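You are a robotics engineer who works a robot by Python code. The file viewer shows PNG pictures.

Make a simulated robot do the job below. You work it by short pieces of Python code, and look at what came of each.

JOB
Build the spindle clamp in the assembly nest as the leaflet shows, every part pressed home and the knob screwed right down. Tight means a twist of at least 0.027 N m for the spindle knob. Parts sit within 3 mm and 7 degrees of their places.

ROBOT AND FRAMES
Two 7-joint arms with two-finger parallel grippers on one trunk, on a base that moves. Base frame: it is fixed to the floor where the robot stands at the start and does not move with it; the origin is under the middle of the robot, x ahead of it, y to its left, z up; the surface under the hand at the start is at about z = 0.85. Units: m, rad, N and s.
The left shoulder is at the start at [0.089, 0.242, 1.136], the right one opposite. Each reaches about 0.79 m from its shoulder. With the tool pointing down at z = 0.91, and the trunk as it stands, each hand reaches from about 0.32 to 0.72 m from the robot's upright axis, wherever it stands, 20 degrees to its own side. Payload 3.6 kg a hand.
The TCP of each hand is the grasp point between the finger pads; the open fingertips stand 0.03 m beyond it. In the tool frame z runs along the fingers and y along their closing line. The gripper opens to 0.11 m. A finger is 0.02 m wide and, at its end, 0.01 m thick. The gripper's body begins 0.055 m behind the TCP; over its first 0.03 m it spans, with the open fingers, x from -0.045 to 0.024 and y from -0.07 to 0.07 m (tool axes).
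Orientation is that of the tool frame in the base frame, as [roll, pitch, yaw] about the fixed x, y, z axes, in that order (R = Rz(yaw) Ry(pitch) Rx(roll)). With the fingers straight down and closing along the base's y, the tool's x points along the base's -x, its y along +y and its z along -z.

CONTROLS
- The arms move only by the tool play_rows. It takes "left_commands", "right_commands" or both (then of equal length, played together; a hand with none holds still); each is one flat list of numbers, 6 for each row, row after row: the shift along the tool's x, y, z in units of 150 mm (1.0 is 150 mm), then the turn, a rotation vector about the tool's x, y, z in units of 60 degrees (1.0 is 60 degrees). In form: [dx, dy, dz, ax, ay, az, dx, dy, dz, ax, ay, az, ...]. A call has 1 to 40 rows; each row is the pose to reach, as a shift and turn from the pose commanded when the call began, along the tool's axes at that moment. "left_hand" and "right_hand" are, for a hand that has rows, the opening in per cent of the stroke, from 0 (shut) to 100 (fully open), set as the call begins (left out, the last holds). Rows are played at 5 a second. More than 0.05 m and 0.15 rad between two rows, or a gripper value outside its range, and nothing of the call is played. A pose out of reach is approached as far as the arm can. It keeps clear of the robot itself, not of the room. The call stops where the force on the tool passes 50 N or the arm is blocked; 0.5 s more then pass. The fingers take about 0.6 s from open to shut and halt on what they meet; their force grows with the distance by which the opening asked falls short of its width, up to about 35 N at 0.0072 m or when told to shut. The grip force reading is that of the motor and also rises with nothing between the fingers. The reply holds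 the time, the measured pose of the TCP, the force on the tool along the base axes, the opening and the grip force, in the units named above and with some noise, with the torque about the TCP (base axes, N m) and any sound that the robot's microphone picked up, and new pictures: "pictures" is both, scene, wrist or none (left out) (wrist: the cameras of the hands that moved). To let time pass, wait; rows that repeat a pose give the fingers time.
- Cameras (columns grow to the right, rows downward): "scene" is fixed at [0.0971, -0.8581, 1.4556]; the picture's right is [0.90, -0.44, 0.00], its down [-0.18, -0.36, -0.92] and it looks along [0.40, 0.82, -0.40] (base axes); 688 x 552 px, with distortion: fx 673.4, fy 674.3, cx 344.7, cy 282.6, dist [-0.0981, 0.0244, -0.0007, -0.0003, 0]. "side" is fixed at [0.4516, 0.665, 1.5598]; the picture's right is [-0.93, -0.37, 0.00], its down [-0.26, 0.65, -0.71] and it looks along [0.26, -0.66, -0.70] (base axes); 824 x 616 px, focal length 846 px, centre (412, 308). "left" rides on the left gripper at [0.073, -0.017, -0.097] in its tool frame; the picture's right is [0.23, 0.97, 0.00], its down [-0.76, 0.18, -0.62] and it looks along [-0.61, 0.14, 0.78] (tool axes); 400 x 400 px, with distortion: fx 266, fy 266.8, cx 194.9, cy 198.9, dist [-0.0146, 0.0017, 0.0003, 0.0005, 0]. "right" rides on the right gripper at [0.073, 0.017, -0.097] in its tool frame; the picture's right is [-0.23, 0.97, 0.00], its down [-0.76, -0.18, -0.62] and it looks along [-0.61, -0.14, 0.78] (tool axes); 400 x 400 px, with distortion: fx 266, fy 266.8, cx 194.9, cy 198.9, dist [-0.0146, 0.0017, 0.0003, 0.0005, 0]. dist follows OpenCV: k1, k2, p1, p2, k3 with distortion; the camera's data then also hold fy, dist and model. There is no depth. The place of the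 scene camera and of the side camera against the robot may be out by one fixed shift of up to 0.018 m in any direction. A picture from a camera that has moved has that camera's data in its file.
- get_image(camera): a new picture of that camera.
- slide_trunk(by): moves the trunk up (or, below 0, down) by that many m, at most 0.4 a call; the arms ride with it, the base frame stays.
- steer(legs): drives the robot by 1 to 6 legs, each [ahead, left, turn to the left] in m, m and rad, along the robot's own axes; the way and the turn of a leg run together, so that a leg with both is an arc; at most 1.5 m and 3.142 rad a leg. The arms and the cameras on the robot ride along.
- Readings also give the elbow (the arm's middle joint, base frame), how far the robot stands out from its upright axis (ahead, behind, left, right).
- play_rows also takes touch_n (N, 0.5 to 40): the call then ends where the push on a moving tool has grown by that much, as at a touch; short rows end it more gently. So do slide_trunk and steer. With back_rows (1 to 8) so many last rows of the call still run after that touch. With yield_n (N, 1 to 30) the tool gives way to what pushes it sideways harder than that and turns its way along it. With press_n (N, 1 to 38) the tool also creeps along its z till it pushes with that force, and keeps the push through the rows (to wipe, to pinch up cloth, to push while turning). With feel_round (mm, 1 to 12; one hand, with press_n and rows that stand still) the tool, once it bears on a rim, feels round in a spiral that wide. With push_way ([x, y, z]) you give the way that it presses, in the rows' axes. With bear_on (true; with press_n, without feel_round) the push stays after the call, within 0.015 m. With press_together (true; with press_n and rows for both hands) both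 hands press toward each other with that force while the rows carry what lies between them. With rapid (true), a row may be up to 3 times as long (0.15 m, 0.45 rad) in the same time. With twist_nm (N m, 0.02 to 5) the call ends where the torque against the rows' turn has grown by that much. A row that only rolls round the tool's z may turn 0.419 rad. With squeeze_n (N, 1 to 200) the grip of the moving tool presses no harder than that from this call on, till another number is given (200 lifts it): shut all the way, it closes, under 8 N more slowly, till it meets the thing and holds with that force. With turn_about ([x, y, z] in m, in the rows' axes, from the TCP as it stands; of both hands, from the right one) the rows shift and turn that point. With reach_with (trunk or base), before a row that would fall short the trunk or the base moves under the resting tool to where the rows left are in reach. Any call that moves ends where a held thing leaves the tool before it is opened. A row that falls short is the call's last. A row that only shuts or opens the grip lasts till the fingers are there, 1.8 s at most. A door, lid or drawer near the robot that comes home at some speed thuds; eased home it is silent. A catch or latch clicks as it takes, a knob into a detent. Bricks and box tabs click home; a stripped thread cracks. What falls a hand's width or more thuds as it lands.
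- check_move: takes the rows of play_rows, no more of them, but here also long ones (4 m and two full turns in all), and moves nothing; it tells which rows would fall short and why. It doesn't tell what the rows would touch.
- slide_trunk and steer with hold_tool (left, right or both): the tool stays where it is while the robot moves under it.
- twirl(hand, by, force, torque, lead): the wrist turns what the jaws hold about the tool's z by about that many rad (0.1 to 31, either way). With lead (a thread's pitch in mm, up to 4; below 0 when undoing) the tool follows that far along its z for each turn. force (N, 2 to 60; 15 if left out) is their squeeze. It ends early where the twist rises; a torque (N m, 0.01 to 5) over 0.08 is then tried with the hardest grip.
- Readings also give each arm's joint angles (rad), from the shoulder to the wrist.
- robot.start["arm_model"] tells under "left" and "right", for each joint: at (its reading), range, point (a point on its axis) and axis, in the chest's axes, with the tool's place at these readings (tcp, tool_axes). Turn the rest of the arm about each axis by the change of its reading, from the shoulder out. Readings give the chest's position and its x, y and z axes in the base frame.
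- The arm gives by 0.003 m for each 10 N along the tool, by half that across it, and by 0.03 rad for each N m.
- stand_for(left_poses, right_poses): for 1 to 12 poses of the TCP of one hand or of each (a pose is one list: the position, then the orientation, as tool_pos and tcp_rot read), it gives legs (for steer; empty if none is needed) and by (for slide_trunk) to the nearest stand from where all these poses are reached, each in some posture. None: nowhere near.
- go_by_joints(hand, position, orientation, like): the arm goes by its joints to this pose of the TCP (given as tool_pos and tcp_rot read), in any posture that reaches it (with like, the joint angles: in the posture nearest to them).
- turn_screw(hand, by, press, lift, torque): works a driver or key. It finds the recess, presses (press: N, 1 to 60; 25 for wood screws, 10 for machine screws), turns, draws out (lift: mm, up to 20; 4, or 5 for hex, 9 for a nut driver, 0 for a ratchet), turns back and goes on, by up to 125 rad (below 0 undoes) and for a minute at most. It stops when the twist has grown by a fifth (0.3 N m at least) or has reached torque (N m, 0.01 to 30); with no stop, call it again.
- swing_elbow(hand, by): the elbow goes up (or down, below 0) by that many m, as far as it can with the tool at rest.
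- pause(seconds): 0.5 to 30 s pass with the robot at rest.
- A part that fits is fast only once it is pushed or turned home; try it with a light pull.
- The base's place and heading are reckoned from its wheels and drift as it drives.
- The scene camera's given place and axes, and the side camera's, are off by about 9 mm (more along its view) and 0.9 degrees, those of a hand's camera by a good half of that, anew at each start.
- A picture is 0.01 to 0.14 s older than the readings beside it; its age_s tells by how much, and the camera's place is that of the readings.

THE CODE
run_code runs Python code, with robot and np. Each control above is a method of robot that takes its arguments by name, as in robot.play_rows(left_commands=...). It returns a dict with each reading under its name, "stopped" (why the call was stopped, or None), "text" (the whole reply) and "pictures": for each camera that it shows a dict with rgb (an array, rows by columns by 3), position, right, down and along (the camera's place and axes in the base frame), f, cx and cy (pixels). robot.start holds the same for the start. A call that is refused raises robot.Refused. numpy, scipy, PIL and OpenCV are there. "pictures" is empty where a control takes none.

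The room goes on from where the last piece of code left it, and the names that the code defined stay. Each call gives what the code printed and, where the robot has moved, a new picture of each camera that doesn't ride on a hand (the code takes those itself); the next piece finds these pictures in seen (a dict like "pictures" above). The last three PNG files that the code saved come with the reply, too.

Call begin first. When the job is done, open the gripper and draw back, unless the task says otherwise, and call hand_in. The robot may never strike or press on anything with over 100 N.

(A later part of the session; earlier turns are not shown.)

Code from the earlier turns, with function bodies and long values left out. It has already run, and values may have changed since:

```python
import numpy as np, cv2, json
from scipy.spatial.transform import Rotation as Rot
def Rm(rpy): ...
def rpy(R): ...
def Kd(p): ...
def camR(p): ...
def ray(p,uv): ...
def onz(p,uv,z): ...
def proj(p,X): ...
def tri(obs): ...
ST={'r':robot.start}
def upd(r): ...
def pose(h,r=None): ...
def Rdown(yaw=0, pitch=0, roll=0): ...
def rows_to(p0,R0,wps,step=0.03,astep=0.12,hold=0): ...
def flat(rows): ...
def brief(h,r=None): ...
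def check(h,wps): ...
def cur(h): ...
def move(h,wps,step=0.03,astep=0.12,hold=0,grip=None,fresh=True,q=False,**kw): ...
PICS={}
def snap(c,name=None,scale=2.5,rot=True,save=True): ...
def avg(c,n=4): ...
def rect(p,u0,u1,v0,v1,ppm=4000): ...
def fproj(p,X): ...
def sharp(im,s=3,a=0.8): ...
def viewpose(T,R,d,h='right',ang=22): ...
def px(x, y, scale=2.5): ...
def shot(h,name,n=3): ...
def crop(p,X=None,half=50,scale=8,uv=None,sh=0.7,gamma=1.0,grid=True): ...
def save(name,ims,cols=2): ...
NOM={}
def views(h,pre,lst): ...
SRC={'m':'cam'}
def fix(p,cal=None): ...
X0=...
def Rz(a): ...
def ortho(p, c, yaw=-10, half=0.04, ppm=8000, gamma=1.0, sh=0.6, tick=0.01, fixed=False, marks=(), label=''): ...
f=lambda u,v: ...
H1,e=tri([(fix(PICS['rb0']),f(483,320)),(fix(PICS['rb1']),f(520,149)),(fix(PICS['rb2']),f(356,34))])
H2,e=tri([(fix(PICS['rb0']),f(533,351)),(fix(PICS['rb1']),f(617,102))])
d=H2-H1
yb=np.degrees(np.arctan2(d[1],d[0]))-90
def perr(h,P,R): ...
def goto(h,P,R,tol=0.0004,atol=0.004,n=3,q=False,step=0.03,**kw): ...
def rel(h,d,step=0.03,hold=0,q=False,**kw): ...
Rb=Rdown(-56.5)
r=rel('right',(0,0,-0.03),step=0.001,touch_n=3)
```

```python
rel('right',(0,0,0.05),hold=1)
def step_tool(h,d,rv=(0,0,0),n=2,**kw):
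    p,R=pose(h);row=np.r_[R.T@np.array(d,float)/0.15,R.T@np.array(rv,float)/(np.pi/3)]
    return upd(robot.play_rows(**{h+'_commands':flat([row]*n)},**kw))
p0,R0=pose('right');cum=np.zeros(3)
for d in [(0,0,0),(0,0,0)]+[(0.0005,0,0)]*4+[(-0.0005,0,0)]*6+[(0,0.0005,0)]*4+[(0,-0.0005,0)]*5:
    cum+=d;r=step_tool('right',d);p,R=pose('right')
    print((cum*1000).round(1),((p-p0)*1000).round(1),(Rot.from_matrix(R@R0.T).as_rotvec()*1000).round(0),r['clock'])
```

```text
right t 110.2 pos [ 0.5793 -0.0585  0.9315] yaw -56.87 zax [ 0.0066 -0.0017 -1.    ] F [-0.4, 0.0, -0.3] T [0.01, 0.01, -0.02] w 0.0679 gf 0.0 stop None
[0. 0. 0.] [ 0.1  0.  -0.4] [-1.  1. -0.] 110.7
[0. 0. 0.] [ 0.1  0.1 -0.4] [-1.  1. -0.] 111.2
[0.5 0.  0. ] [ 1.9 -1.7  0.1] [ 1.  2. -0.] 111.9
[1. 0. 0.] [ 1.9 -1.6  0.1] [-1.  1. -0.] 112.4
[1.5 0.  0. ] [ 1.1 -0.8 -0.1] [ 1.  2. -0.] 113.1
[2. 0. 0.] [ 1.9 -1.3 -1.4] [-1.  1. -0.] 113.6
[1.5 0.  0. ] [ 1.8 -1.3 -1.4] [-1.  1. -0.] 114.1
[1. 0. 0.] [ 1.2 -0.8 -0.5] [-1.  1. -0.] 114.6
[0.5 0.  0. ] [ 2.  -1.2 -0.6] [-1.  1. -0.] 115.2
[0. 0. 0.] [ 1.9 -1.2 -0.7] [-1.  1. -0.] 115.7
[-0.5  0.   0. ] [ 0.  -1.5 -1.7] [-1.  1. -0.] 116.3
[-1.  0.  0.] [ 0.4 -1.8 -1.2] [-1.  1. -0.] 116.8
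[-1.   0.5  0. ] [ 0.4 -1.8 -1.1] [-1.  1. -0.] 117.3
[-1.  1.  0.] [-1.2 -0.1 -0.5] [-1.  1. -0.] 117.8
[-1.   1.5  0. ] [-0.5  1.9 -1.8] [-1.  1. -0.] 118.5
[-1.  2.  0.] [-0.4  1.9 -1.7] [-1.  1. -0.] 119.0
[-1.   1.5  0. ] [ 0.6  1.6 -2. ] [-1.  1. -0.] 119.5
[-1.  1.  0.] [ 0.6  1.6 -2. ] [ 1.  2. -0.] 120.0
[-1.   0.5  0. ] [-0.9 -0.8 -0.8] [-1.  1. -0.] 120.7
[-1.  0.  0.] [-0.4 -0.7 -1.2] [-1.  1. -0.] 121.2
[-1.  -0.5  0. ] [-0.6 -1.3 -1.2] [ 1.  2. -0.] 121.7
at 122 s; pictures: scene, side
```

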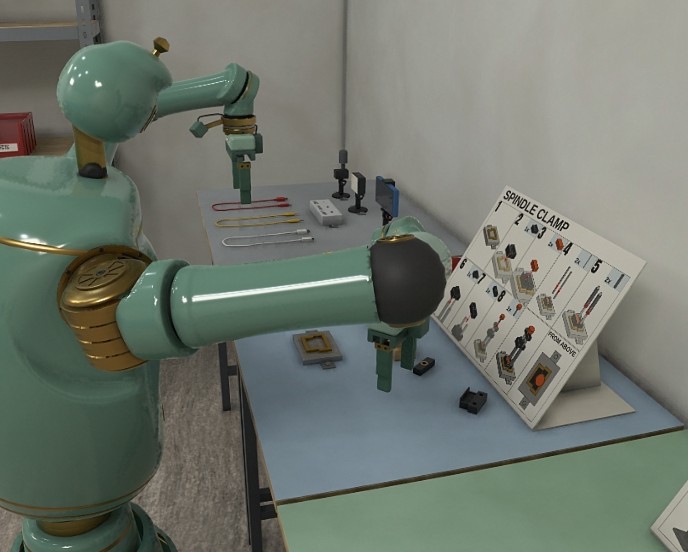

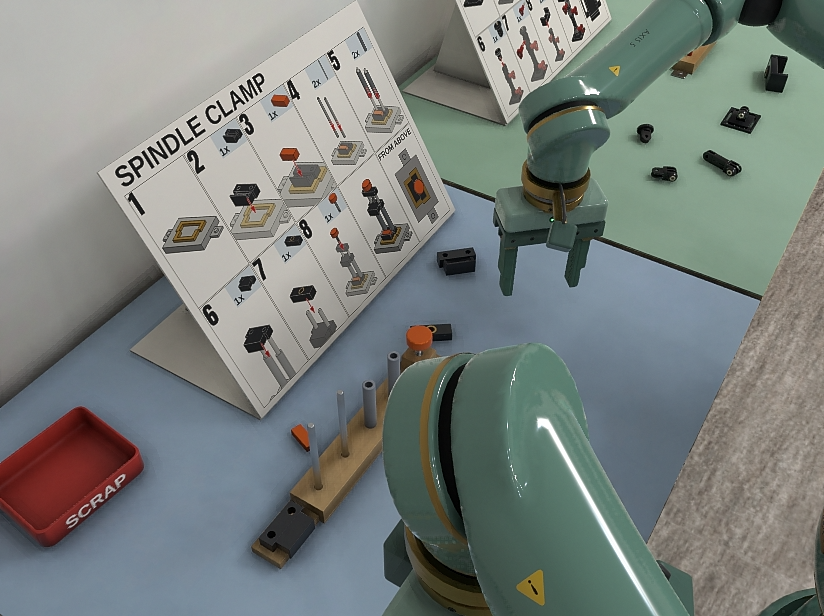

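```python
BH=(H1+H2)/2
move('right',((BH[0],BH[1],0.925),Rb),hold=1)
p0,R0=pose('right');cum=np.zeros(3)
ref=None;log=[]
def darkc(p):
    g=p['rgb'].astype(float).mean(2);c=proj(fix(p),BH+[0,0,-0.005])[0].round().astype(int)
    return g,c
for d in [(0,0,0)]+[(0,0.0005,0)]*5+[(0,-0.0005,0)]*7+[(0.0005,0,0)]*4:
    d=Rz(-56.5)@np.array(d);cum+=d;r=step_tool('right',d,n=3);P,R=pose('right')
    p=snap('right');p['hand']='right';g,c=darkc(p)
    if ref is None:
        c0=c;ref=g[c0[1]-45:c0[1]+40,c0[0]-50:c0[0]+50].astype(np.float32);PICS['b0']=p;X0=onz(fix(p),c0,0.86);q0=fix(p)
    W=np.eye(2,3,dtype=np.float32)
    _,W=cv2.findTransformECC(ref,g[c0[1]-45:c0[1]+40,c0[0]-50:c0[0]+50].astype(np.float32),W,cv2.MOTION_TRANSLATION)
    X=onz(q0,c0+W[:,2],0.86)
    print('cmd',(Rz(56.5)@cum*1000).round(1),'read',(Rz(56.5)@(P-p0)*1000).round(1),'img',(Rz(56.5)@(X0-X)*1000).round(2)[:2],r['right_joint angles'])
save('o',[ortho(PICS['b0'],BH,yaw=-56.5,gamma=0.55),cv2.resize(PICS['b0']['rgb'],(640,640))])
```

```text
right t 123.5 pos [ 0.6995 -0.1169  0.9262] yaw -56.30 zax [-0.0013 -0.0009 -1.    ] F [-0.5, 0.0, 0.3] T [0.0, 0.02, 0.03] w 0.0679 gf 0.1 stop None
cmd [0. 0. 0.] read [-0.3 -0.1  0.2] img [ 0. -0.] [1.962, 0.492, -1.972, 1.197, -1.777, 1.613, -1.995]
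cmd [0.  0.5 0. ] read [-0.   0.5 -0.5] img [-0.08  0.59] [1.96, 0.49, -1.972, 1.194, -1.777, 1.611, -1.997]
cmd [0. 1. 0.] read [ 0.1  0.4 -0.5] img [-0.08  0.57] [1.96, 0.49, -1.972, 1.194, -1.777, 1.611, -1.997]
cmd [0.  1.5 0. ] read [ 1.1  0.8 -2.2] img [-0.16  1.17] [1.958, 0.489, -1.972, 1.189, -1.777, 1.611, -1.998]
cmd [0. 2. 0.] read [ 1.2  1.3 -1.8] img [0.21 1.64] [1.958, 0.487, -1.972, 1.187, -1.777, 1.613, -2.0]
cmd [0.  2.5 0. ] read [ 0.2  2.9 -1.8] img [-0.16  2.63] [1.958, 0.483, -1.972, 1.182, -1.775, 1.613, -2.0]
cmd [0. 2. 0.] read [ 0.   1.3 -0.9] img [-0.54  1.78] [1.958, 0.485, -1.972, 1.187, -1.777, 1.611, -1.998]
cmd [0.  1.5 0. ] read [ 0.   1.3 -0.9] img [-0.55  1.77] [1.957, 0.487, -1.972, 1.187, -1.777, 1.611, -1.998]
cmd [0. 1. 0.] read [-0.1  1.4 -0.9] img [-0.61  1.76] [1.958, 0.485, -1.972, 1.187, -1.777, 1.611, -1.998]
cmd [0.  0.5 0. ] read [ 1.3  0.3 -1.4] img [-0.47  0.85] [1.958, 0.489, -1.972, 1.194, -1.777, 1.611, -1.995]
cmd [0. 0. 0.] read [ 2.2 -1.2 -1.8] img [0.05 0.56] [1.958, 0.49, -1.972, 1.192, -1.777, 1.609, -1.997]
cmd [ 0.  -0.5  0. ] read [ 0.8 -0.8 -1.2] img [ 0.28 -0.52] [1.96, 0.494, -1.972, 1.199, -1.778, 1.609, -1.995]
cmd [ 0. -1.  0.] read [ 1.4 -1.2 -1.2] img [-0.72 -0.3 ] [1.958, 0.494, -1.972, 1.201, -1.778, 1.607, -1.991]
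cmd [ 0.5 -1.   0. ] read [ 1.8 -1.5 -1.6] img [ 0.24 -0.78] [1.96, 0.496, -1.972, 1.199, -1.778, 1.609, -1.993]
cmd [ 1. -1.  0.] read [ 1.8 -1.5 -1.5] img [ 0.23 -0.75] [1.96, 0.496, -1.972, 1.199, -1.778, 1.609, -1.993]
cmd [ 1.5 -1.   0. ] read [ 1.9 -1.5 -1.2] img [ 1.19 -0.59] [1.958, 0.496, -1.972, 1.196, -1.778, 1.609, -1.998]
cmd [ 2. -1.  0.] read [ 4.6 -1.8 -0.7] img [ 2.11 -0.99] [1.96, 0.496, -1.972, 1.196, -1.777, 1.611, -2.0]
at 136 s; pictures: scene, side, o.png
```

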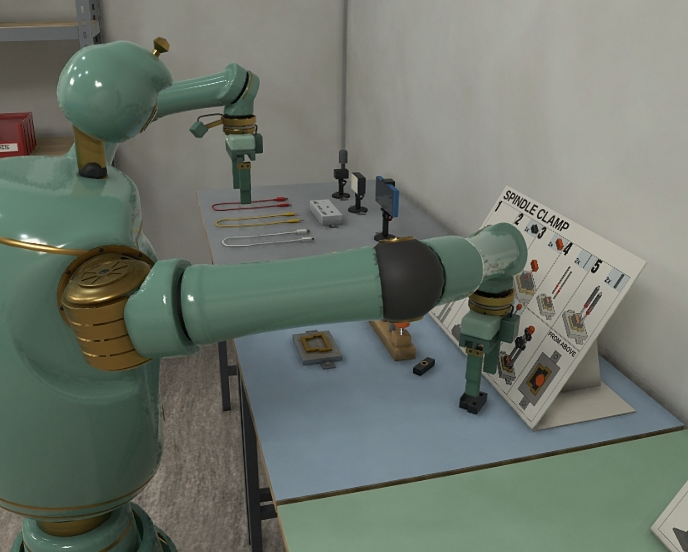

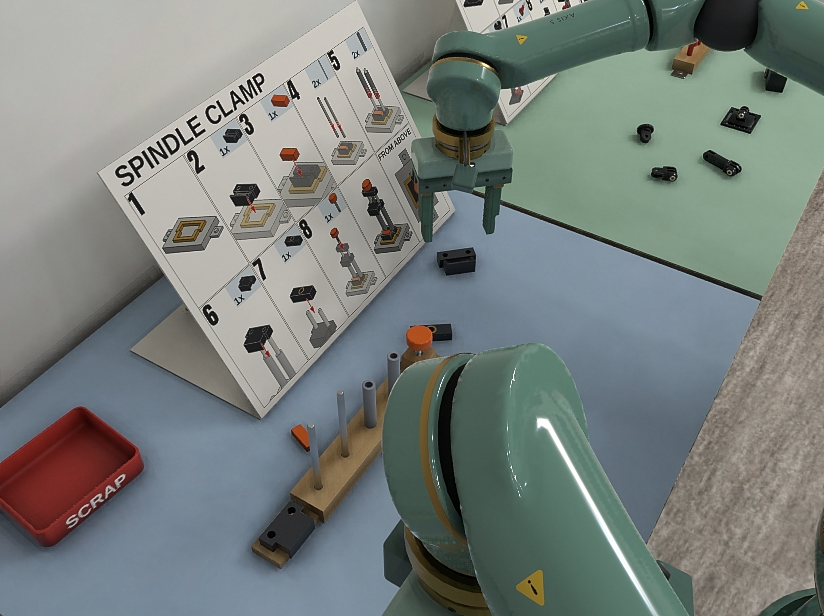

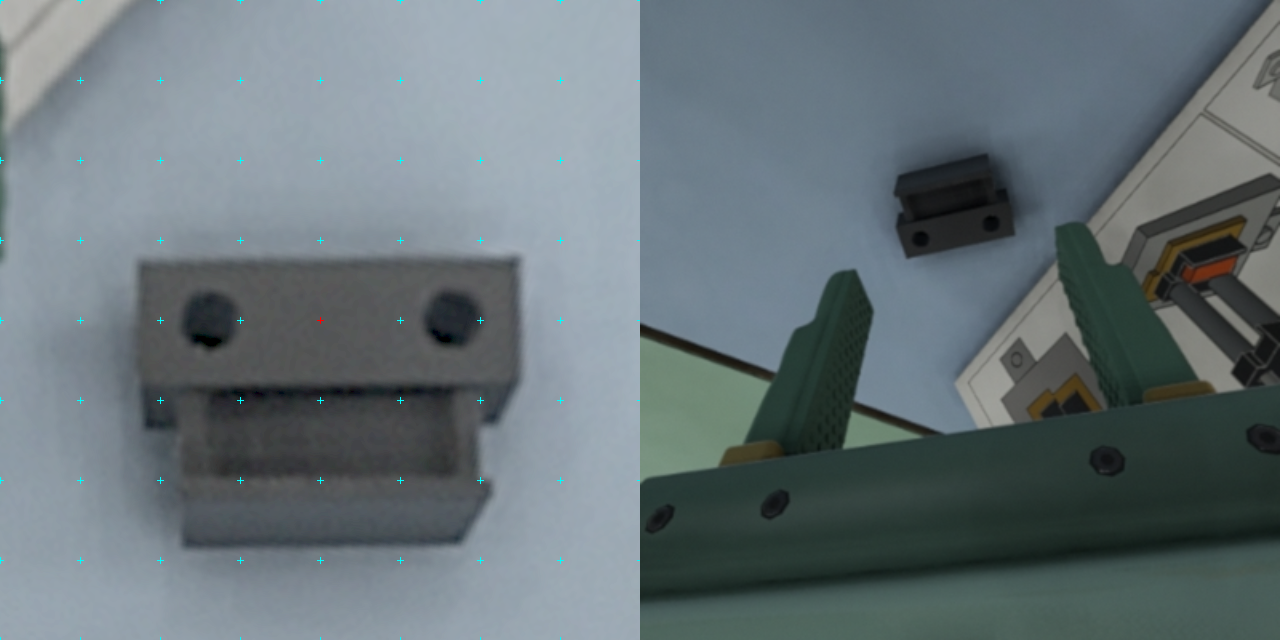

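```python
CE={}
def est(h):
    if CE.get(h) is None:
        p,R=pose(h);CE[h]=[p,R,1]
    return CE[h][0].copy(),CE[h][1].copy()
def reset(h): CE[h]=None
def mv(h,wps,step=0.03,astep=0.12,hold=1,grip=None,q=False,**kw):
    if isinstance(wps,tuple): wps=[wps]
    p0,R0=est(h);n=CE[h][2]
    wps=[(np.array(w[0],float),w[1]) for w in wps]
    rows=rows_to(p0,R0,wps,step,astep,hold)
    assert len(rows)<=40,len(rows)
    a={h+'_commands':flat(rows)}
    if grip is not None: a[h+'_hand']=grip
    r=upd(robot.play_rows(**a,**kw))
    Rl=R0
    for w in wps:
        if w[1] is not None: Rl=w[1]
    Pl=wps[-1][0];pm,Rm_=pose(h)
    if r['stopped'] or any(k in kw for k in('press_n','yield_n')) or np.linalg.norm(pm-Pl)>0.006:
        if r['stopped'] and 'touch_n' in kw and len(wps)==1 and np.linalg.norm(Pl-p0)>1e-4 and not any(k in kw for k in('press_n','yield_n')):
            u=(Pl-p0)/np.linalg.norm(Pl-p0);CE[h]=[p0+u*((pm-p0)@u),Rl,min(n,3)]
        else: CE[h]=None
    else:
        L=np.linalg.norm(Pl-p0)
        if L>0.08: n=min(n,1)
        if L>0.0007: n=min(n+1,6);k=1/n
        else: k=0
        CE[h]=[Pl+k*(pm-Pl),Rot.from_rotvec(k*Rot.from_matrix(Rm_@Rl.T).as_rotvec()).as_matrix()@Rl,n]
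    if not q: brief(h)
    return r
def dl(h,d,**kw):
    p,R=est(h);return mv(h,(p+np.array(d,float),R),**kw)
def grip(h,pc,n=5,**kw):
    r=upd(robot.play_rows(**{h+'_commands':[0.]*(6*n),h+'_hand':pc},**kw));brief(h);return r
def shot(h,name,n=3,wait=True):
    if wait: upd(robot.pause(seconds=0.5))
    p=avg(h,n);p['hand']=h;p['w']=ST['r'][h+'_grip_width']
    P,R=pose(h);t,Rc=NOM[h];Rt=camR(p).T@Rc.T;Pc=np.array(p['position'])-Rt@t
    p['read']=(P,R)
    Ps=[P,Pc]
    if CE.get(h) is not None and np.linalg.norm(CE[h][0]-P)<0.003: Ps+=[CE[h][0]]*min(2,CE[h][2]-1)
    p['tool']=(np.mean(Ps,0),R);PICS[name]=p;return p
def extra(r):
    t=r['text'].split('\n');print([l for l in t if not any(l.startswith(s) for s in('clock','left_','right_','trunk travel','robot x','stands out','chest'))])
G=BH+Rz(-56.5)@np.array([0,-0.0006,0])
mv('right',((G[0],G[1],0.905),Rb))
mv('right',((G[0],G[1],0.8855),Rb),step=0.005,touch_n=4)
p=shot('right','b1')
save('o',[ortho(p,BH,yaw=-56.5,gamma=0.55),cv2.resize(p['rgb'],(640,640))])
```

```text
right t 136.3 pos [ 0.6979 -0.1155  0.9046] yaw -56.30 zax [-0.0002 -0.0025 -1.    ] F [1.0, -0.6, 1.2] T [0.01, 0.01, -0.03] w 0.0679 gf 0.0 stop None
right t 137.7 pos [ 0.6985 -0.1178  0.8852] yaw -56.30 zax [-0.0013 -0.0009 -1.    ] F [-1.0, -0.6, -0.2] T [0.0, 0.0, 0.03] w 0.0679 gf 0.0 stop None
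at 138 s; pictures: scene, side, o.png
```

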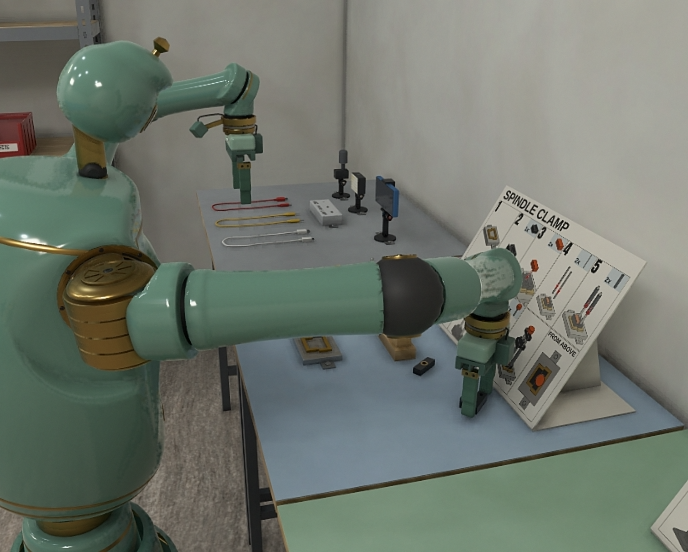

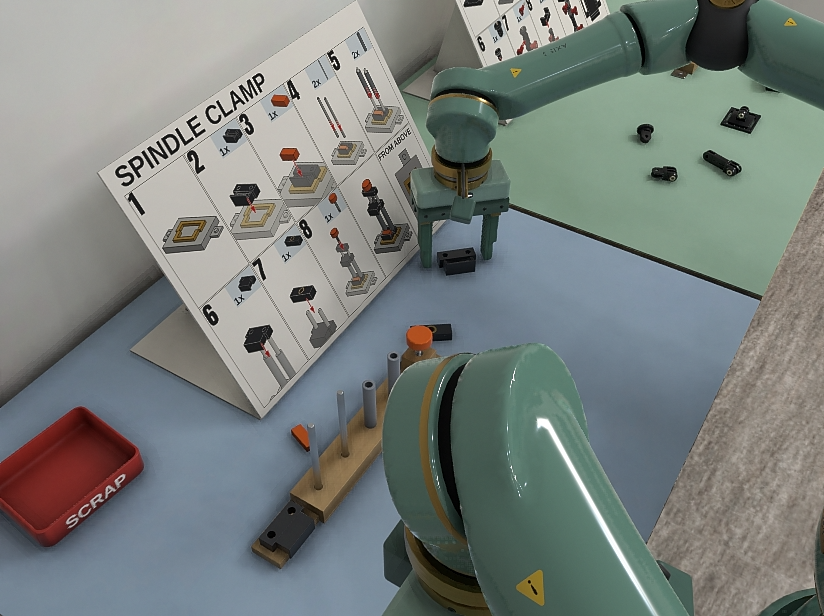

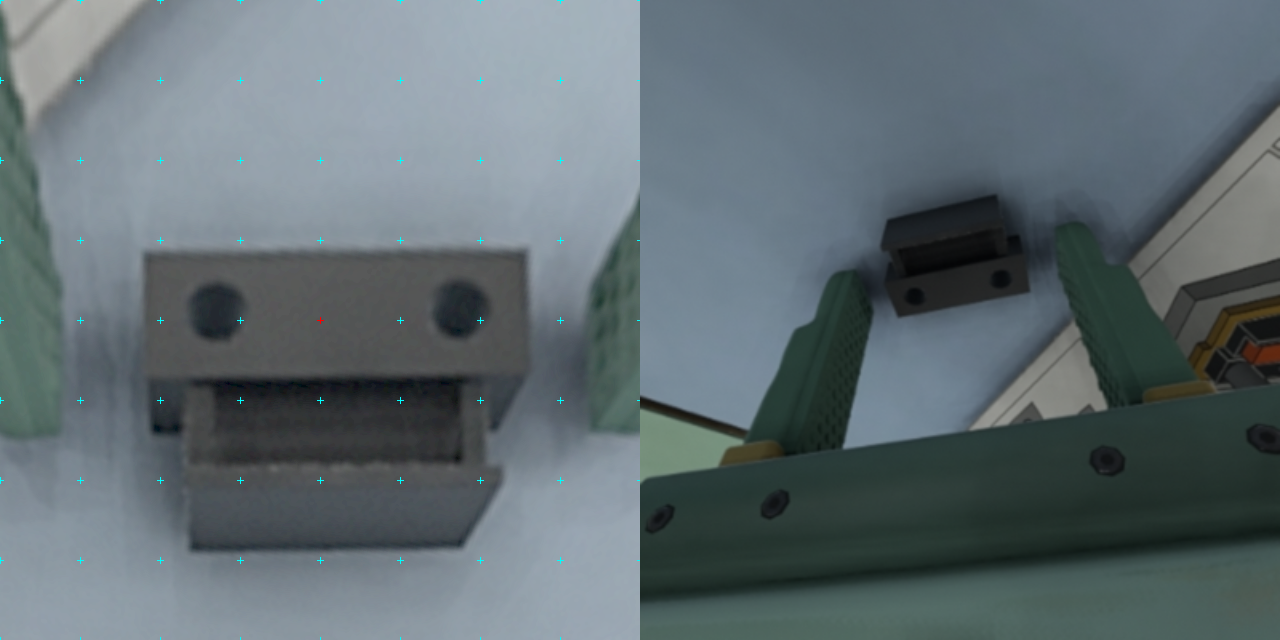

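```python
dl('right',Rz(-56.5)@np.array([0,-0.0012,0]))
grip('right',0,n=7,squeeze_n=30)
p=shot('right','b2')
dl('right',(0,0,0.05),step=0.01)
p2=shot('right','b3')
def inhand(p,zt,half=0.04,ppm=8000,c=(0,0),**kw):
    # top view of the plane tool z = zt, in the tool's frame (up = tool -x, left = tool +y)
    P,R=p['tool'];q=dict(p);q['tool']=(np.zeros(3),np.diag([-1.,1,-1]))
    return ortho(q,(c[0],c[1],-zt),yaw=0,half=half,ppm=ppm,**kw)
save('o',[inhand(p,0.022,gamma=0.55),inhand(p2,0.022,gamma=0.55)])
```

```text
right t 138.6 pos [ 0.6982 -0.1176  0.8851] yaw -56.30 zax [-0.0002 -0.0025 -1.    ] F [0.3, -0.5, 0.6] T [-0.01, 0.02, 0.03] w 0.0679 gf 0.0 stop None
right t 140.8 pos [ 0.6982 -0.1173  0.8854] yaw -56.81 zax [-0.0027 -0.0006 -1.    ] F [-0.4, -0.2, 2.4] T [0.0, 0.01, 0.03] w 0.0469 gf 27.7 stop None
right t 142.7 pos [ 0.6979 -0.1178  0.9353] yaw -56.81 zax [-0.0027 -0.0006 -1.    ] F [0.6, -0.1, 0.5] T [0.05, -0.01, -0.01] w 0.0469 gf 27.4 stop None
at 143 s; pictures: scene, side, o.png
```

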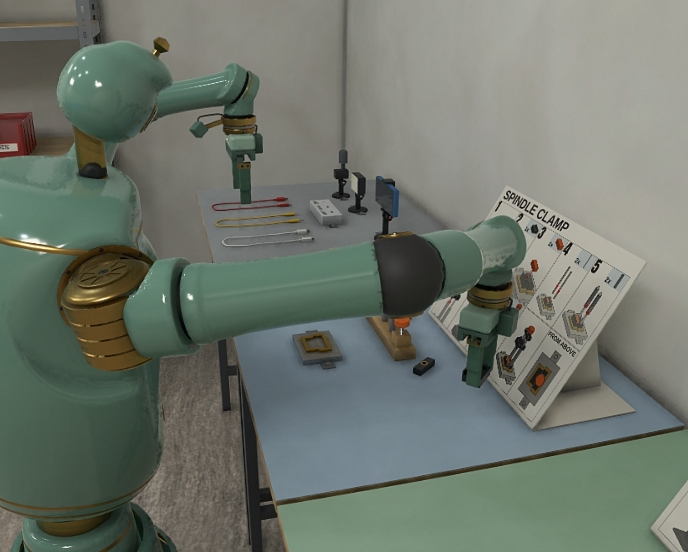

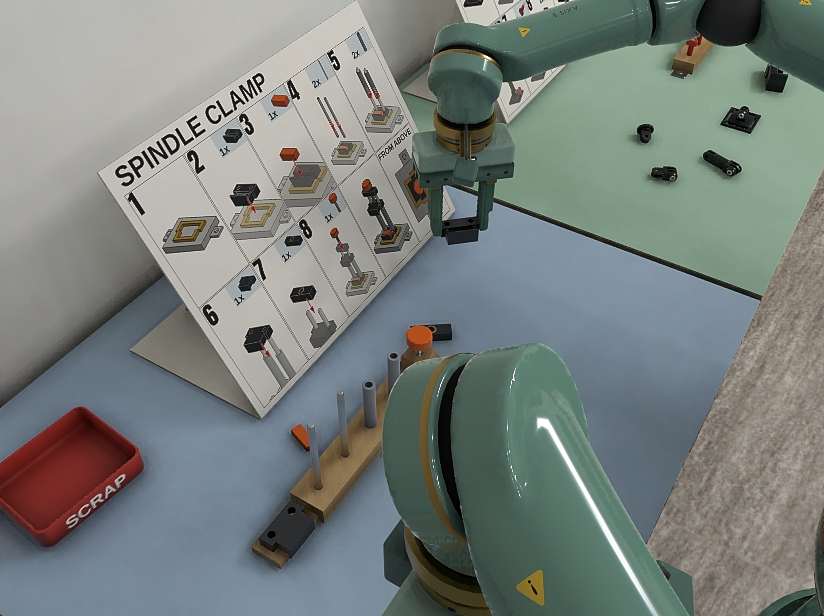

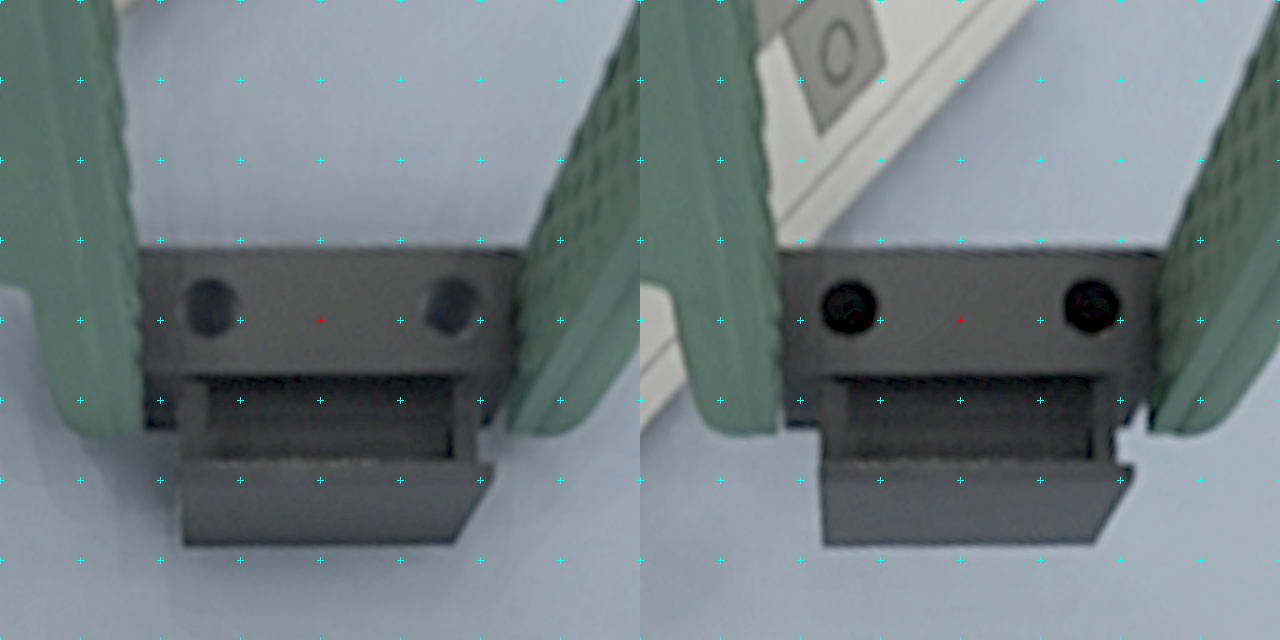

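```python
NY=-10.0;Rn=Rdown(NY)
NC=np.array([0.5373,0.1574,0.860])+Rz(NY)@np.array([0.006,0,0])
off=np.array([0.0016,-0.0012,0])
T=NC-Rz(NY)@off
mv('right',[((0.62,-0.08,0.98),Rdown(-40)),((T[0],T[1],0.97),Rn)])
mv('right',((T[0],T[1],0.915),Rn),step=0.02)
p=shot('right','b4')
pocket=[(0.0092,0.0252),(0.0092,-0.0252),(-0.0088,-0.0252),(-0.0088,-0.0202),(-0.025,-0.0202),(-0.025,0.0202),(-0.0088,0.0202),(-0.0088,0.0252)]
save('o',[ortho(p,NC+[0,0,0.003],yaw=NY,half=0.05,ppm=7000,marks=[pocket]),cv2.resize(p['rgb'],(700,700),interpolation=cv2.INTER_CUBIC)])
```

```text
right t 146.3 pos [0.5438 0.1574 0.9717] yaw -10.35 zax [ 0.0022  0.0063 -1.    ] F [-0.3, 0.6, -0.7] T [0.01, 0.01, -0.02] w 0.0469 gf 28.0 stop None
right t 147.2 pos [0.5416 0.1589 0.9152] yaw -9.95 zax [ 0.0011  0.0065 -1.    ] F [-0.1, 0.3, 0.6] T [0.03, 0.02, -0.01] w 0.0469 gf 27.8 stop None
at 148 s; pictures: scene, side, o.png
```

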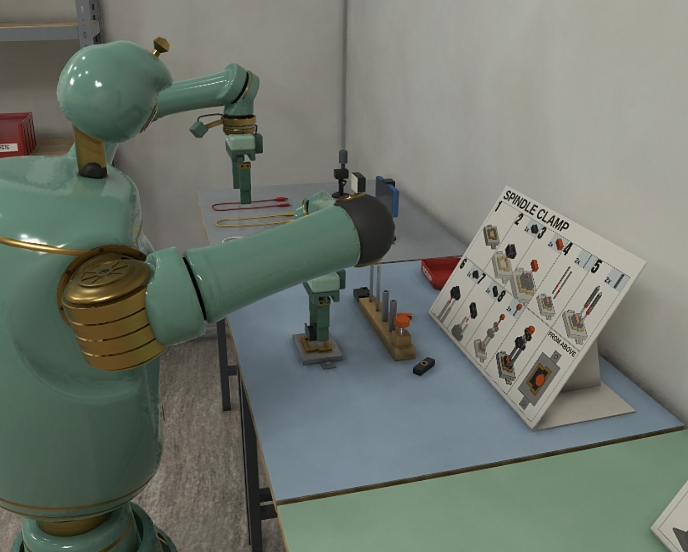

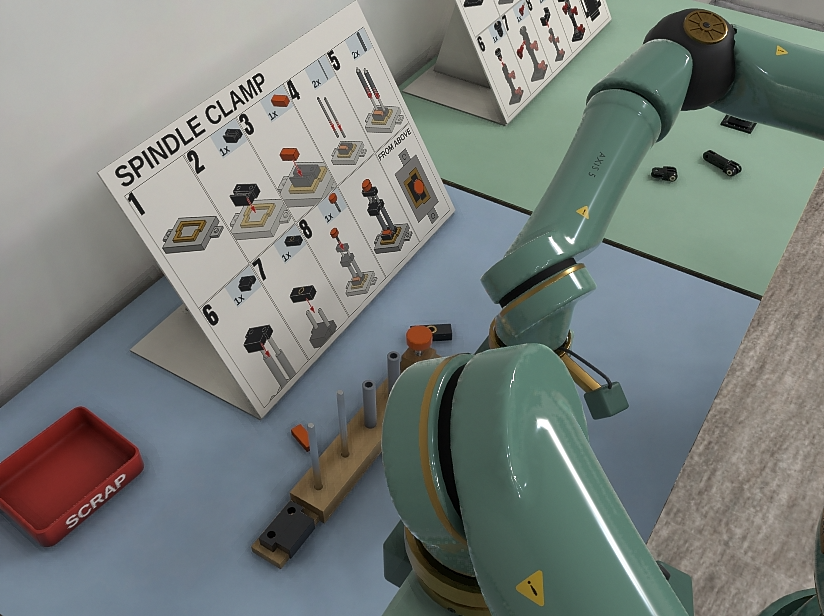

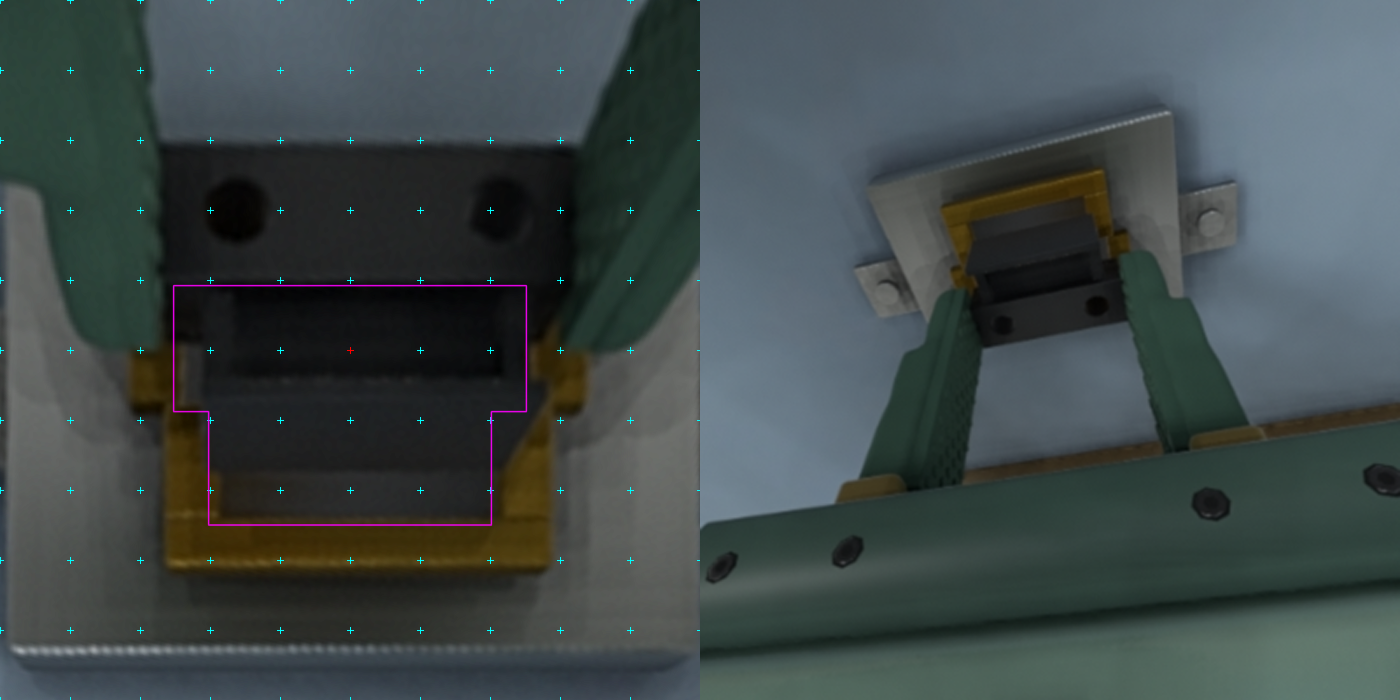

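```python
def toolpt(p,a,b,zt):
    P,R=p['tool'];return P+R@np.array([-a,b,zt])
tgt=NC+Rz(NY)@np.array([0.0008,-0.0013,0]);have=toolpt(p,0.0016,-0.0012,0.036)
d=tgt-have;d[2]=0;print(d*1000)
P,R=est('right')
mv('right',(np.r_[P[:2]+d[:2],0.9025],Rn),step=0.005,touch_n=3)
p=shot('right','b5')
save('o',[ortho(p,NC+[0,0,0.003],yaw=NY,half=0.04,ppm=9000,marks=[pocket],gamma=0.6)]);print(toolpt(p,0.0016,-0.0012,0.036)-NC)
```

```text
[ 0.4815 -2.5108  0.    ]
right t 149.0 pos [0.5418 0.156  0.9035] yaw -9.95 zax [-0.0026 -0.0032 -1.    ] F [0.1, -0.1, 0.2] T [-0.01, 0.03, 0.0] w 0.0469 gf 27.9 stop None
[ 0.0003 -0.0018  0.0072]
at 149 s; pictures: scene, side, o.png
```

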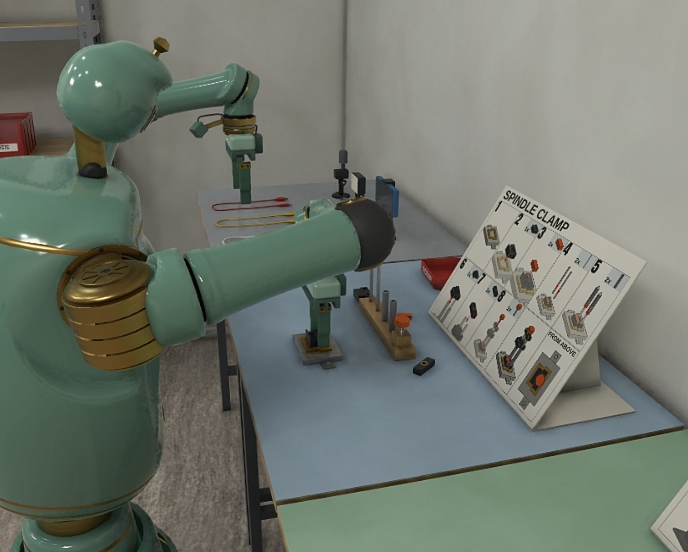

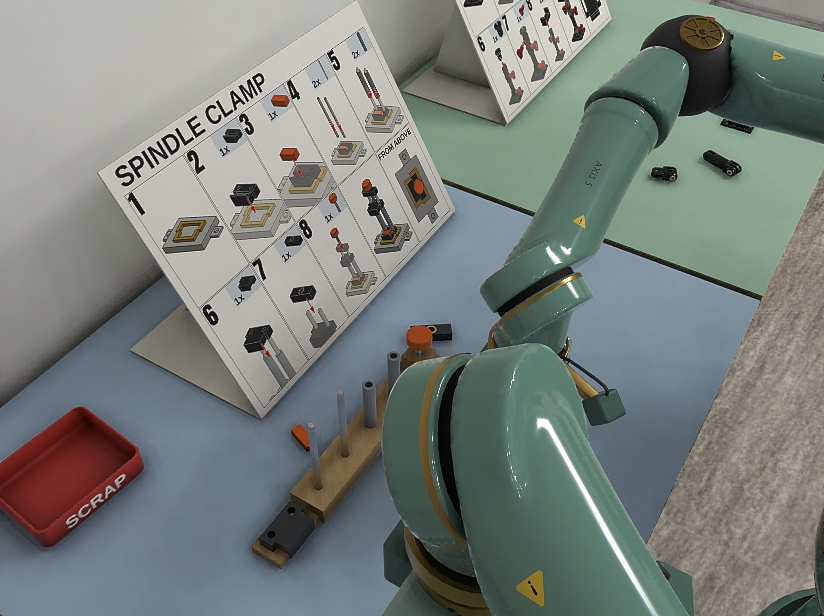

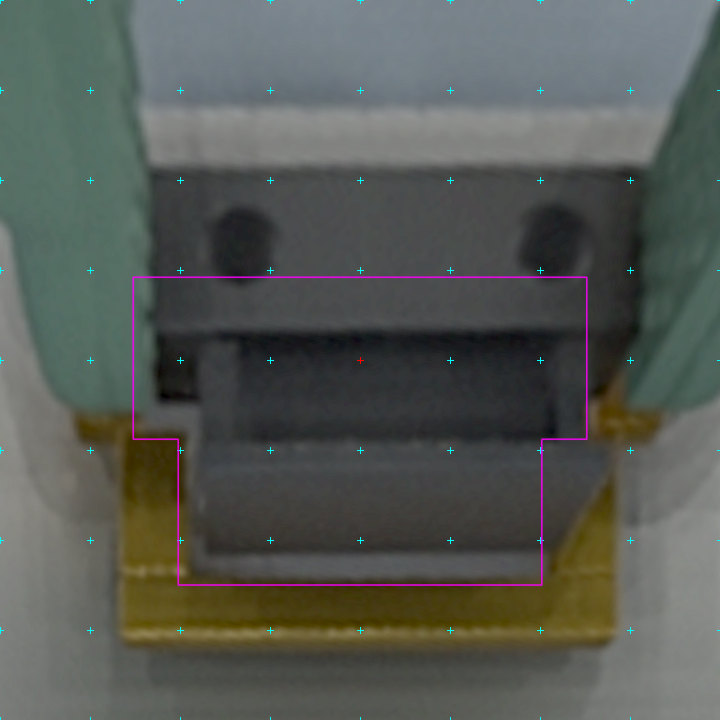

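```python
dl('right',Rz(NY)@np.array([0,0.0007,0]))
r=dl('right',(0,0,-0.012),step=0.001,touch_n=4);extra(r)
p=shot('right','b6')
save('o',[ortho(p,NC+[0,0,0.003],yaw=NY,half=0.04,ppm=9000,marks=[pocket],gamma=0.6)]);print(toolpt(p,0.0016,-0.0012,0.036)-NC);print(ST['r']['right_mean force'])
```

```text
right t 150.1 pos [0.5417 0.1557 0.9031] yaw -10.06 zax [-0.0026 -0.0032 -1.    ] F [0.2, 0.2, 0.0] T [-0.01, -0.03, -0.04] w 0.0469 gf 27.8 stop None
right t 151.3 pos [0.5422 0.1562 0.903 ] yaw -9.95 zax [-0.0026 -0.0032 -1.    ] F [-0.3, 0.3, 1.4] T [0.05, -0.02, -0.01] w 0.0469 gf 27.6 stop stopped in row 4 (right hand): the force on the tool changed by as much as was asked; the commanded pose now lies on the row's line, as far along as the tool got
["right joints allow a turn about the tool's z of: [5.411, -1.047]", "stopped in row 4 (right hand): the force on the tool changed by as much as was asked; the commanded pose now lies on the row's line, as far along as the tool got"]
[ 0.0006 -0.0014  0.0064]
[-0.01, -0.31, 1.57]
at 152 s; pictures: scene, side, o.png
```

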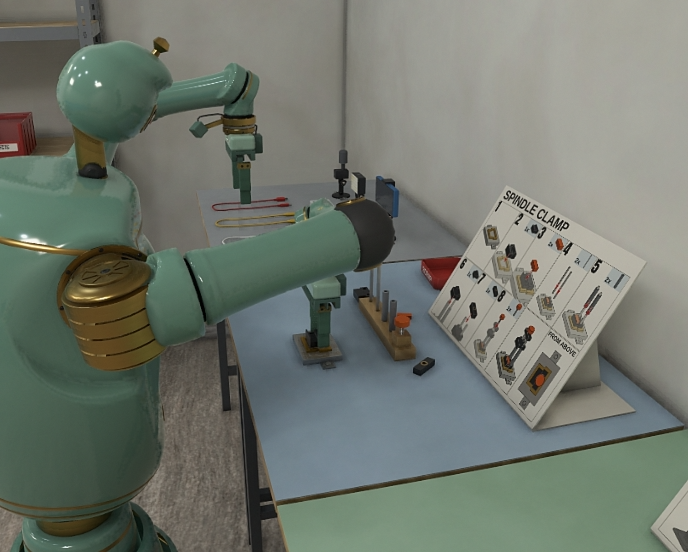

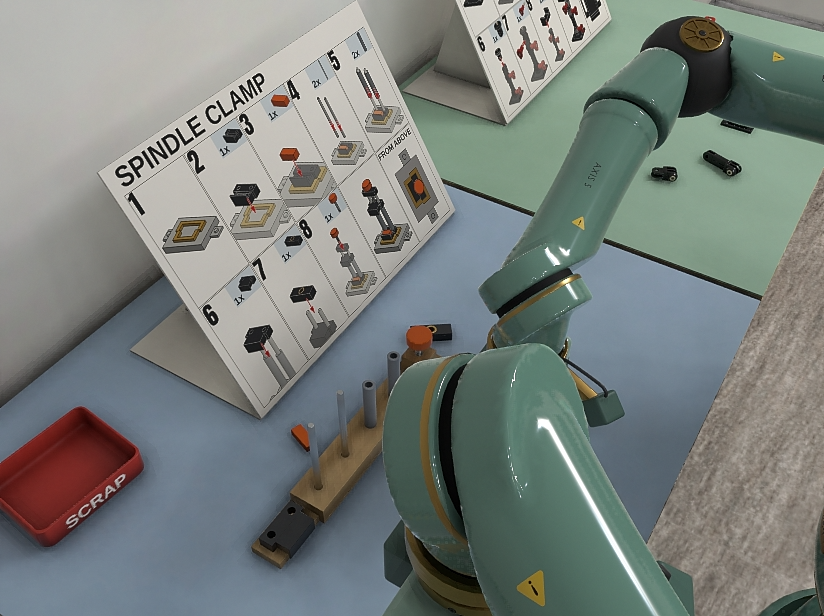

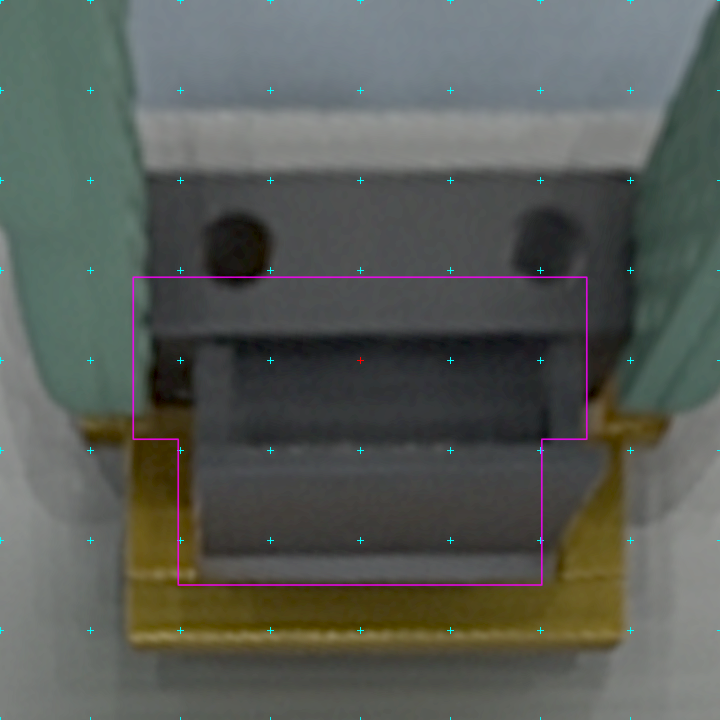

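```python
dl('right',Rz(NY)@np.array([-0.0018,-0.0002,0.0015]))
r=dl('right',(0,0,-0.012),step=0.001,touch_n=4);extra(r)
p=shot('right','b7')
save('o',[ortho(p,NC+[0,0,0.005],yaw=NY,half=0.04,ppm=9000,marks=[pocket],gamma=0.6)]);print(toolpt(p,0.0016,-0.0012,0.036)-NC);print(ST['r']['right_mean force'])
```

```text
right t 152.4 pos [0.5412 0.1575 0.9042] yaw -9.95 zax [-0.0026 -0.0032 -1.    ] F [0.1, 0.4, 0.2] T [-0.03, 0.0, 0.0] w 0.0469 gf 27.8 stop None
right t 153.8 pos [0.5407 0.1565 0.9022] yaw -9.95 zax [-0.0026 -0.0032 -1.    ] F [-0.3, 0.3, 0.9] T [0.03, 0.05, 0.0] w 0.0469 gf 27.7 stop stopped in row 5 (right hand): the force on the tool changed by as much as was asked; the commanded pose now lies on the row's line, as far along as the tool got
["right joints allow a turn about the tool's z of: [5.411, -1.047]", "stopped in row 5 (right hand): the force on the tool changed by as much as was asked; the commanded pose now lies on the row's line, as far along as the tool got"]
[-0.0011 -0.0015  0.0064]
[-0.5, 0.09, 1.92]
at 154 s; pictures: scene, side, o.png
```

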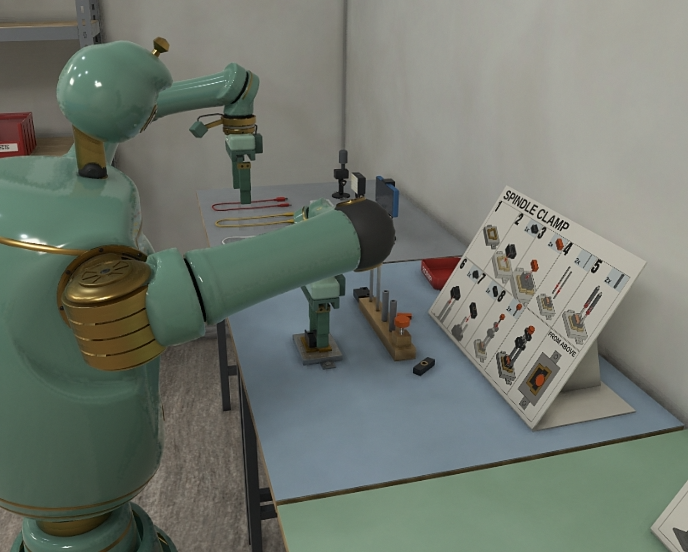

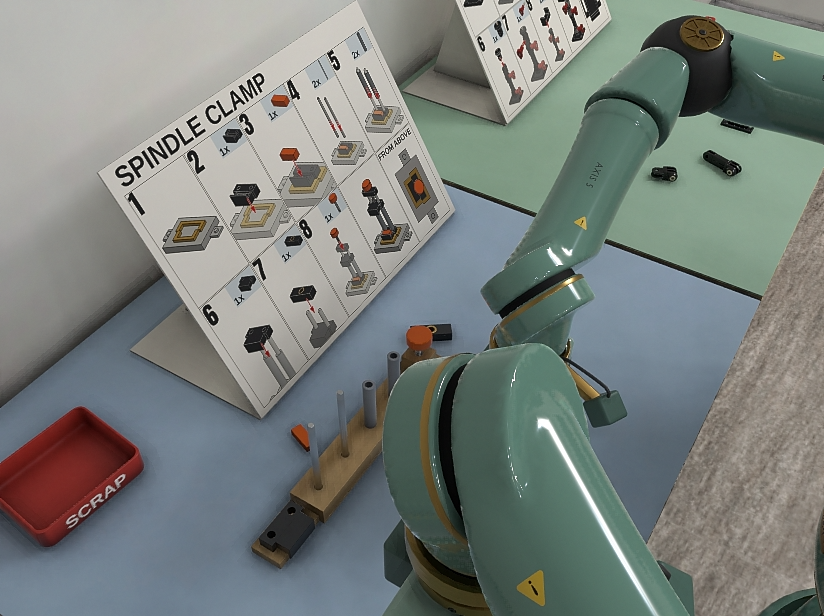

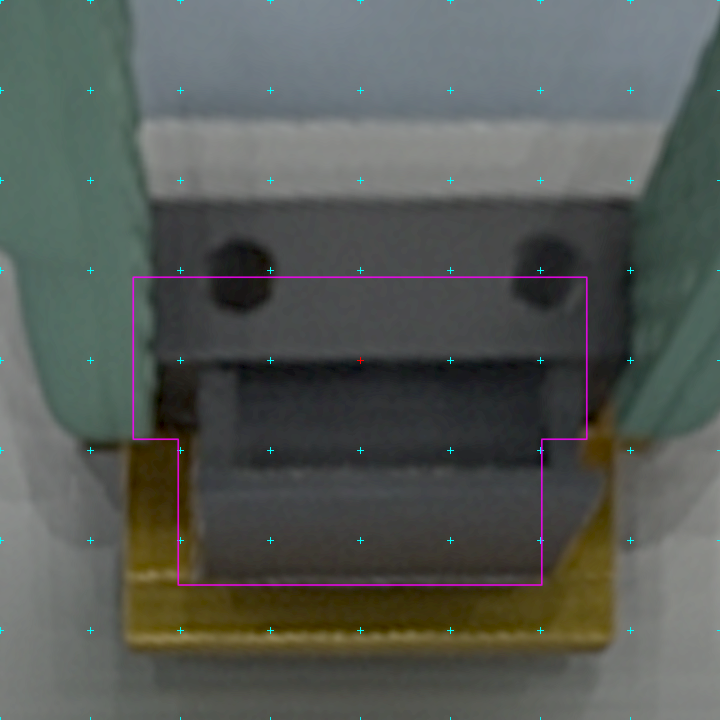

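```python
dl('right',Rz(NY)@np.array([0.0009,0.0004,0.0012]))
def press(h,n=10,feel=None,rows=5,**kw):
    a={h+'_commands':[0.]*(6*rows),'press_n':n}
    if feel: a['feel_round']=feel
    r=upd(robot.play_rows(**a,**kw));reset(h);brief(h);extra(r);return r
r=press('right',14,3)
p=shot('right','b8')
save('o',[ortho(p,NC+[0,0,0.005],yaw=NY,half=0.04,ppm=9000,marks=[pocket],gamma=0.6)]);print(toolpt(p,0.0016,-0.0012,0.036)-NC);print(ST['r']['right_mean force'])
```

```text
right t 154.7 pos [0.5414 0.1561 0.9024] yaw -9.95 zax [-0.0028 -0.0042 -1.    ] F [0.0, 0.1, -0.5] T [0.01, 0.03, -0.02] w 0.0469 gf 28.2 stop None
right t 156.7 pos [0.5407 0.1568 0.8975] yaw -10.06 zax [-0.0026 -0.0032 -1.    ] F [-1.4, -2.3, 0.3] T [0.04, 0.01, -0.04] w 0.0469 gf 27.7 stop stopped in row 5 (right hand): it sank and bears again, or is held from two sides; the commanded pose is now the measured one
["right joints allow a turn about the tool's z of: [5.411, -1.047]", 'the right tool went since the first touch: [0.0003, 0.0002, 0.0001]', 'heard: snap', 'stopped in row 5 (right hand): it sank and bears again, or is held from two sides; the commanded pose is now the measured one']
[-0.0018 -0.0013  0.0015]
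[-2.12, -0.95, 1.6]
at 157 s; pictures: scene, side, o.png
```

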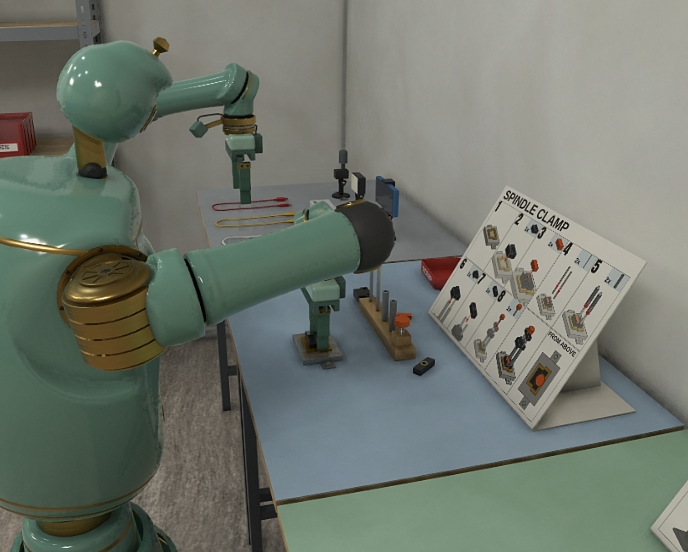

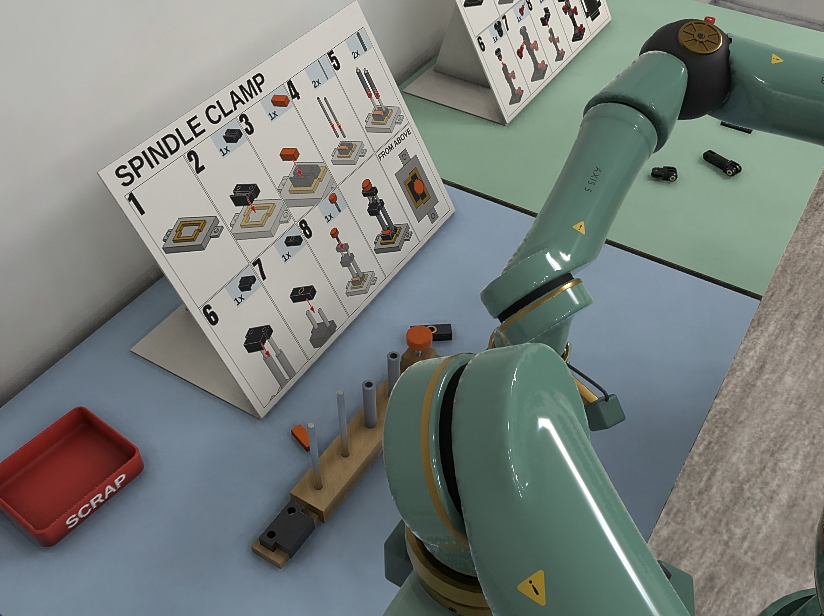

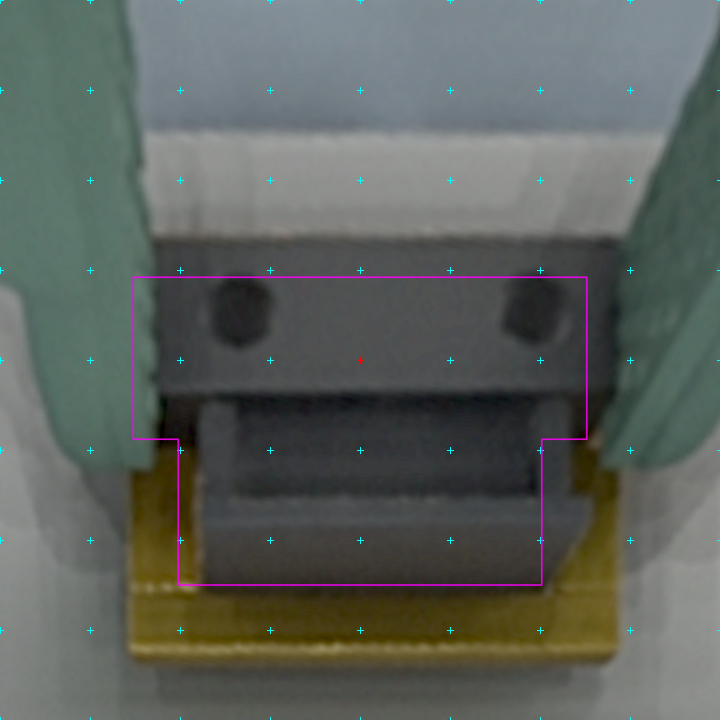

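```python
r=dl('right',(0,0,0.004),step=0.0007,touch_n=4);extra(r)
```

```text
right t 158.5 pos [0.5407 0.1568 0.8975] yaw -10.06 zax [-0.0026 -0.0032 -1.    ] F [-1.3, -0.7, -2.5] T [0.05, 0.0, -0.03] w 0.0469 gf 28.0 stop stopped in row 4 (right hand): the force on the tool changed by as much as was asked; the commanded pose now lies on the row's line, as far along as the tool got
["right joints allow a turn about the tool's z of: [5.411, -1.047]", "stopped in row 4 (right hand): the force on the tool changed by as much as was asked; the commanded pose now lies on the row's line, as far along as the tool got"]
at 158 s; pictures: scene, side
```

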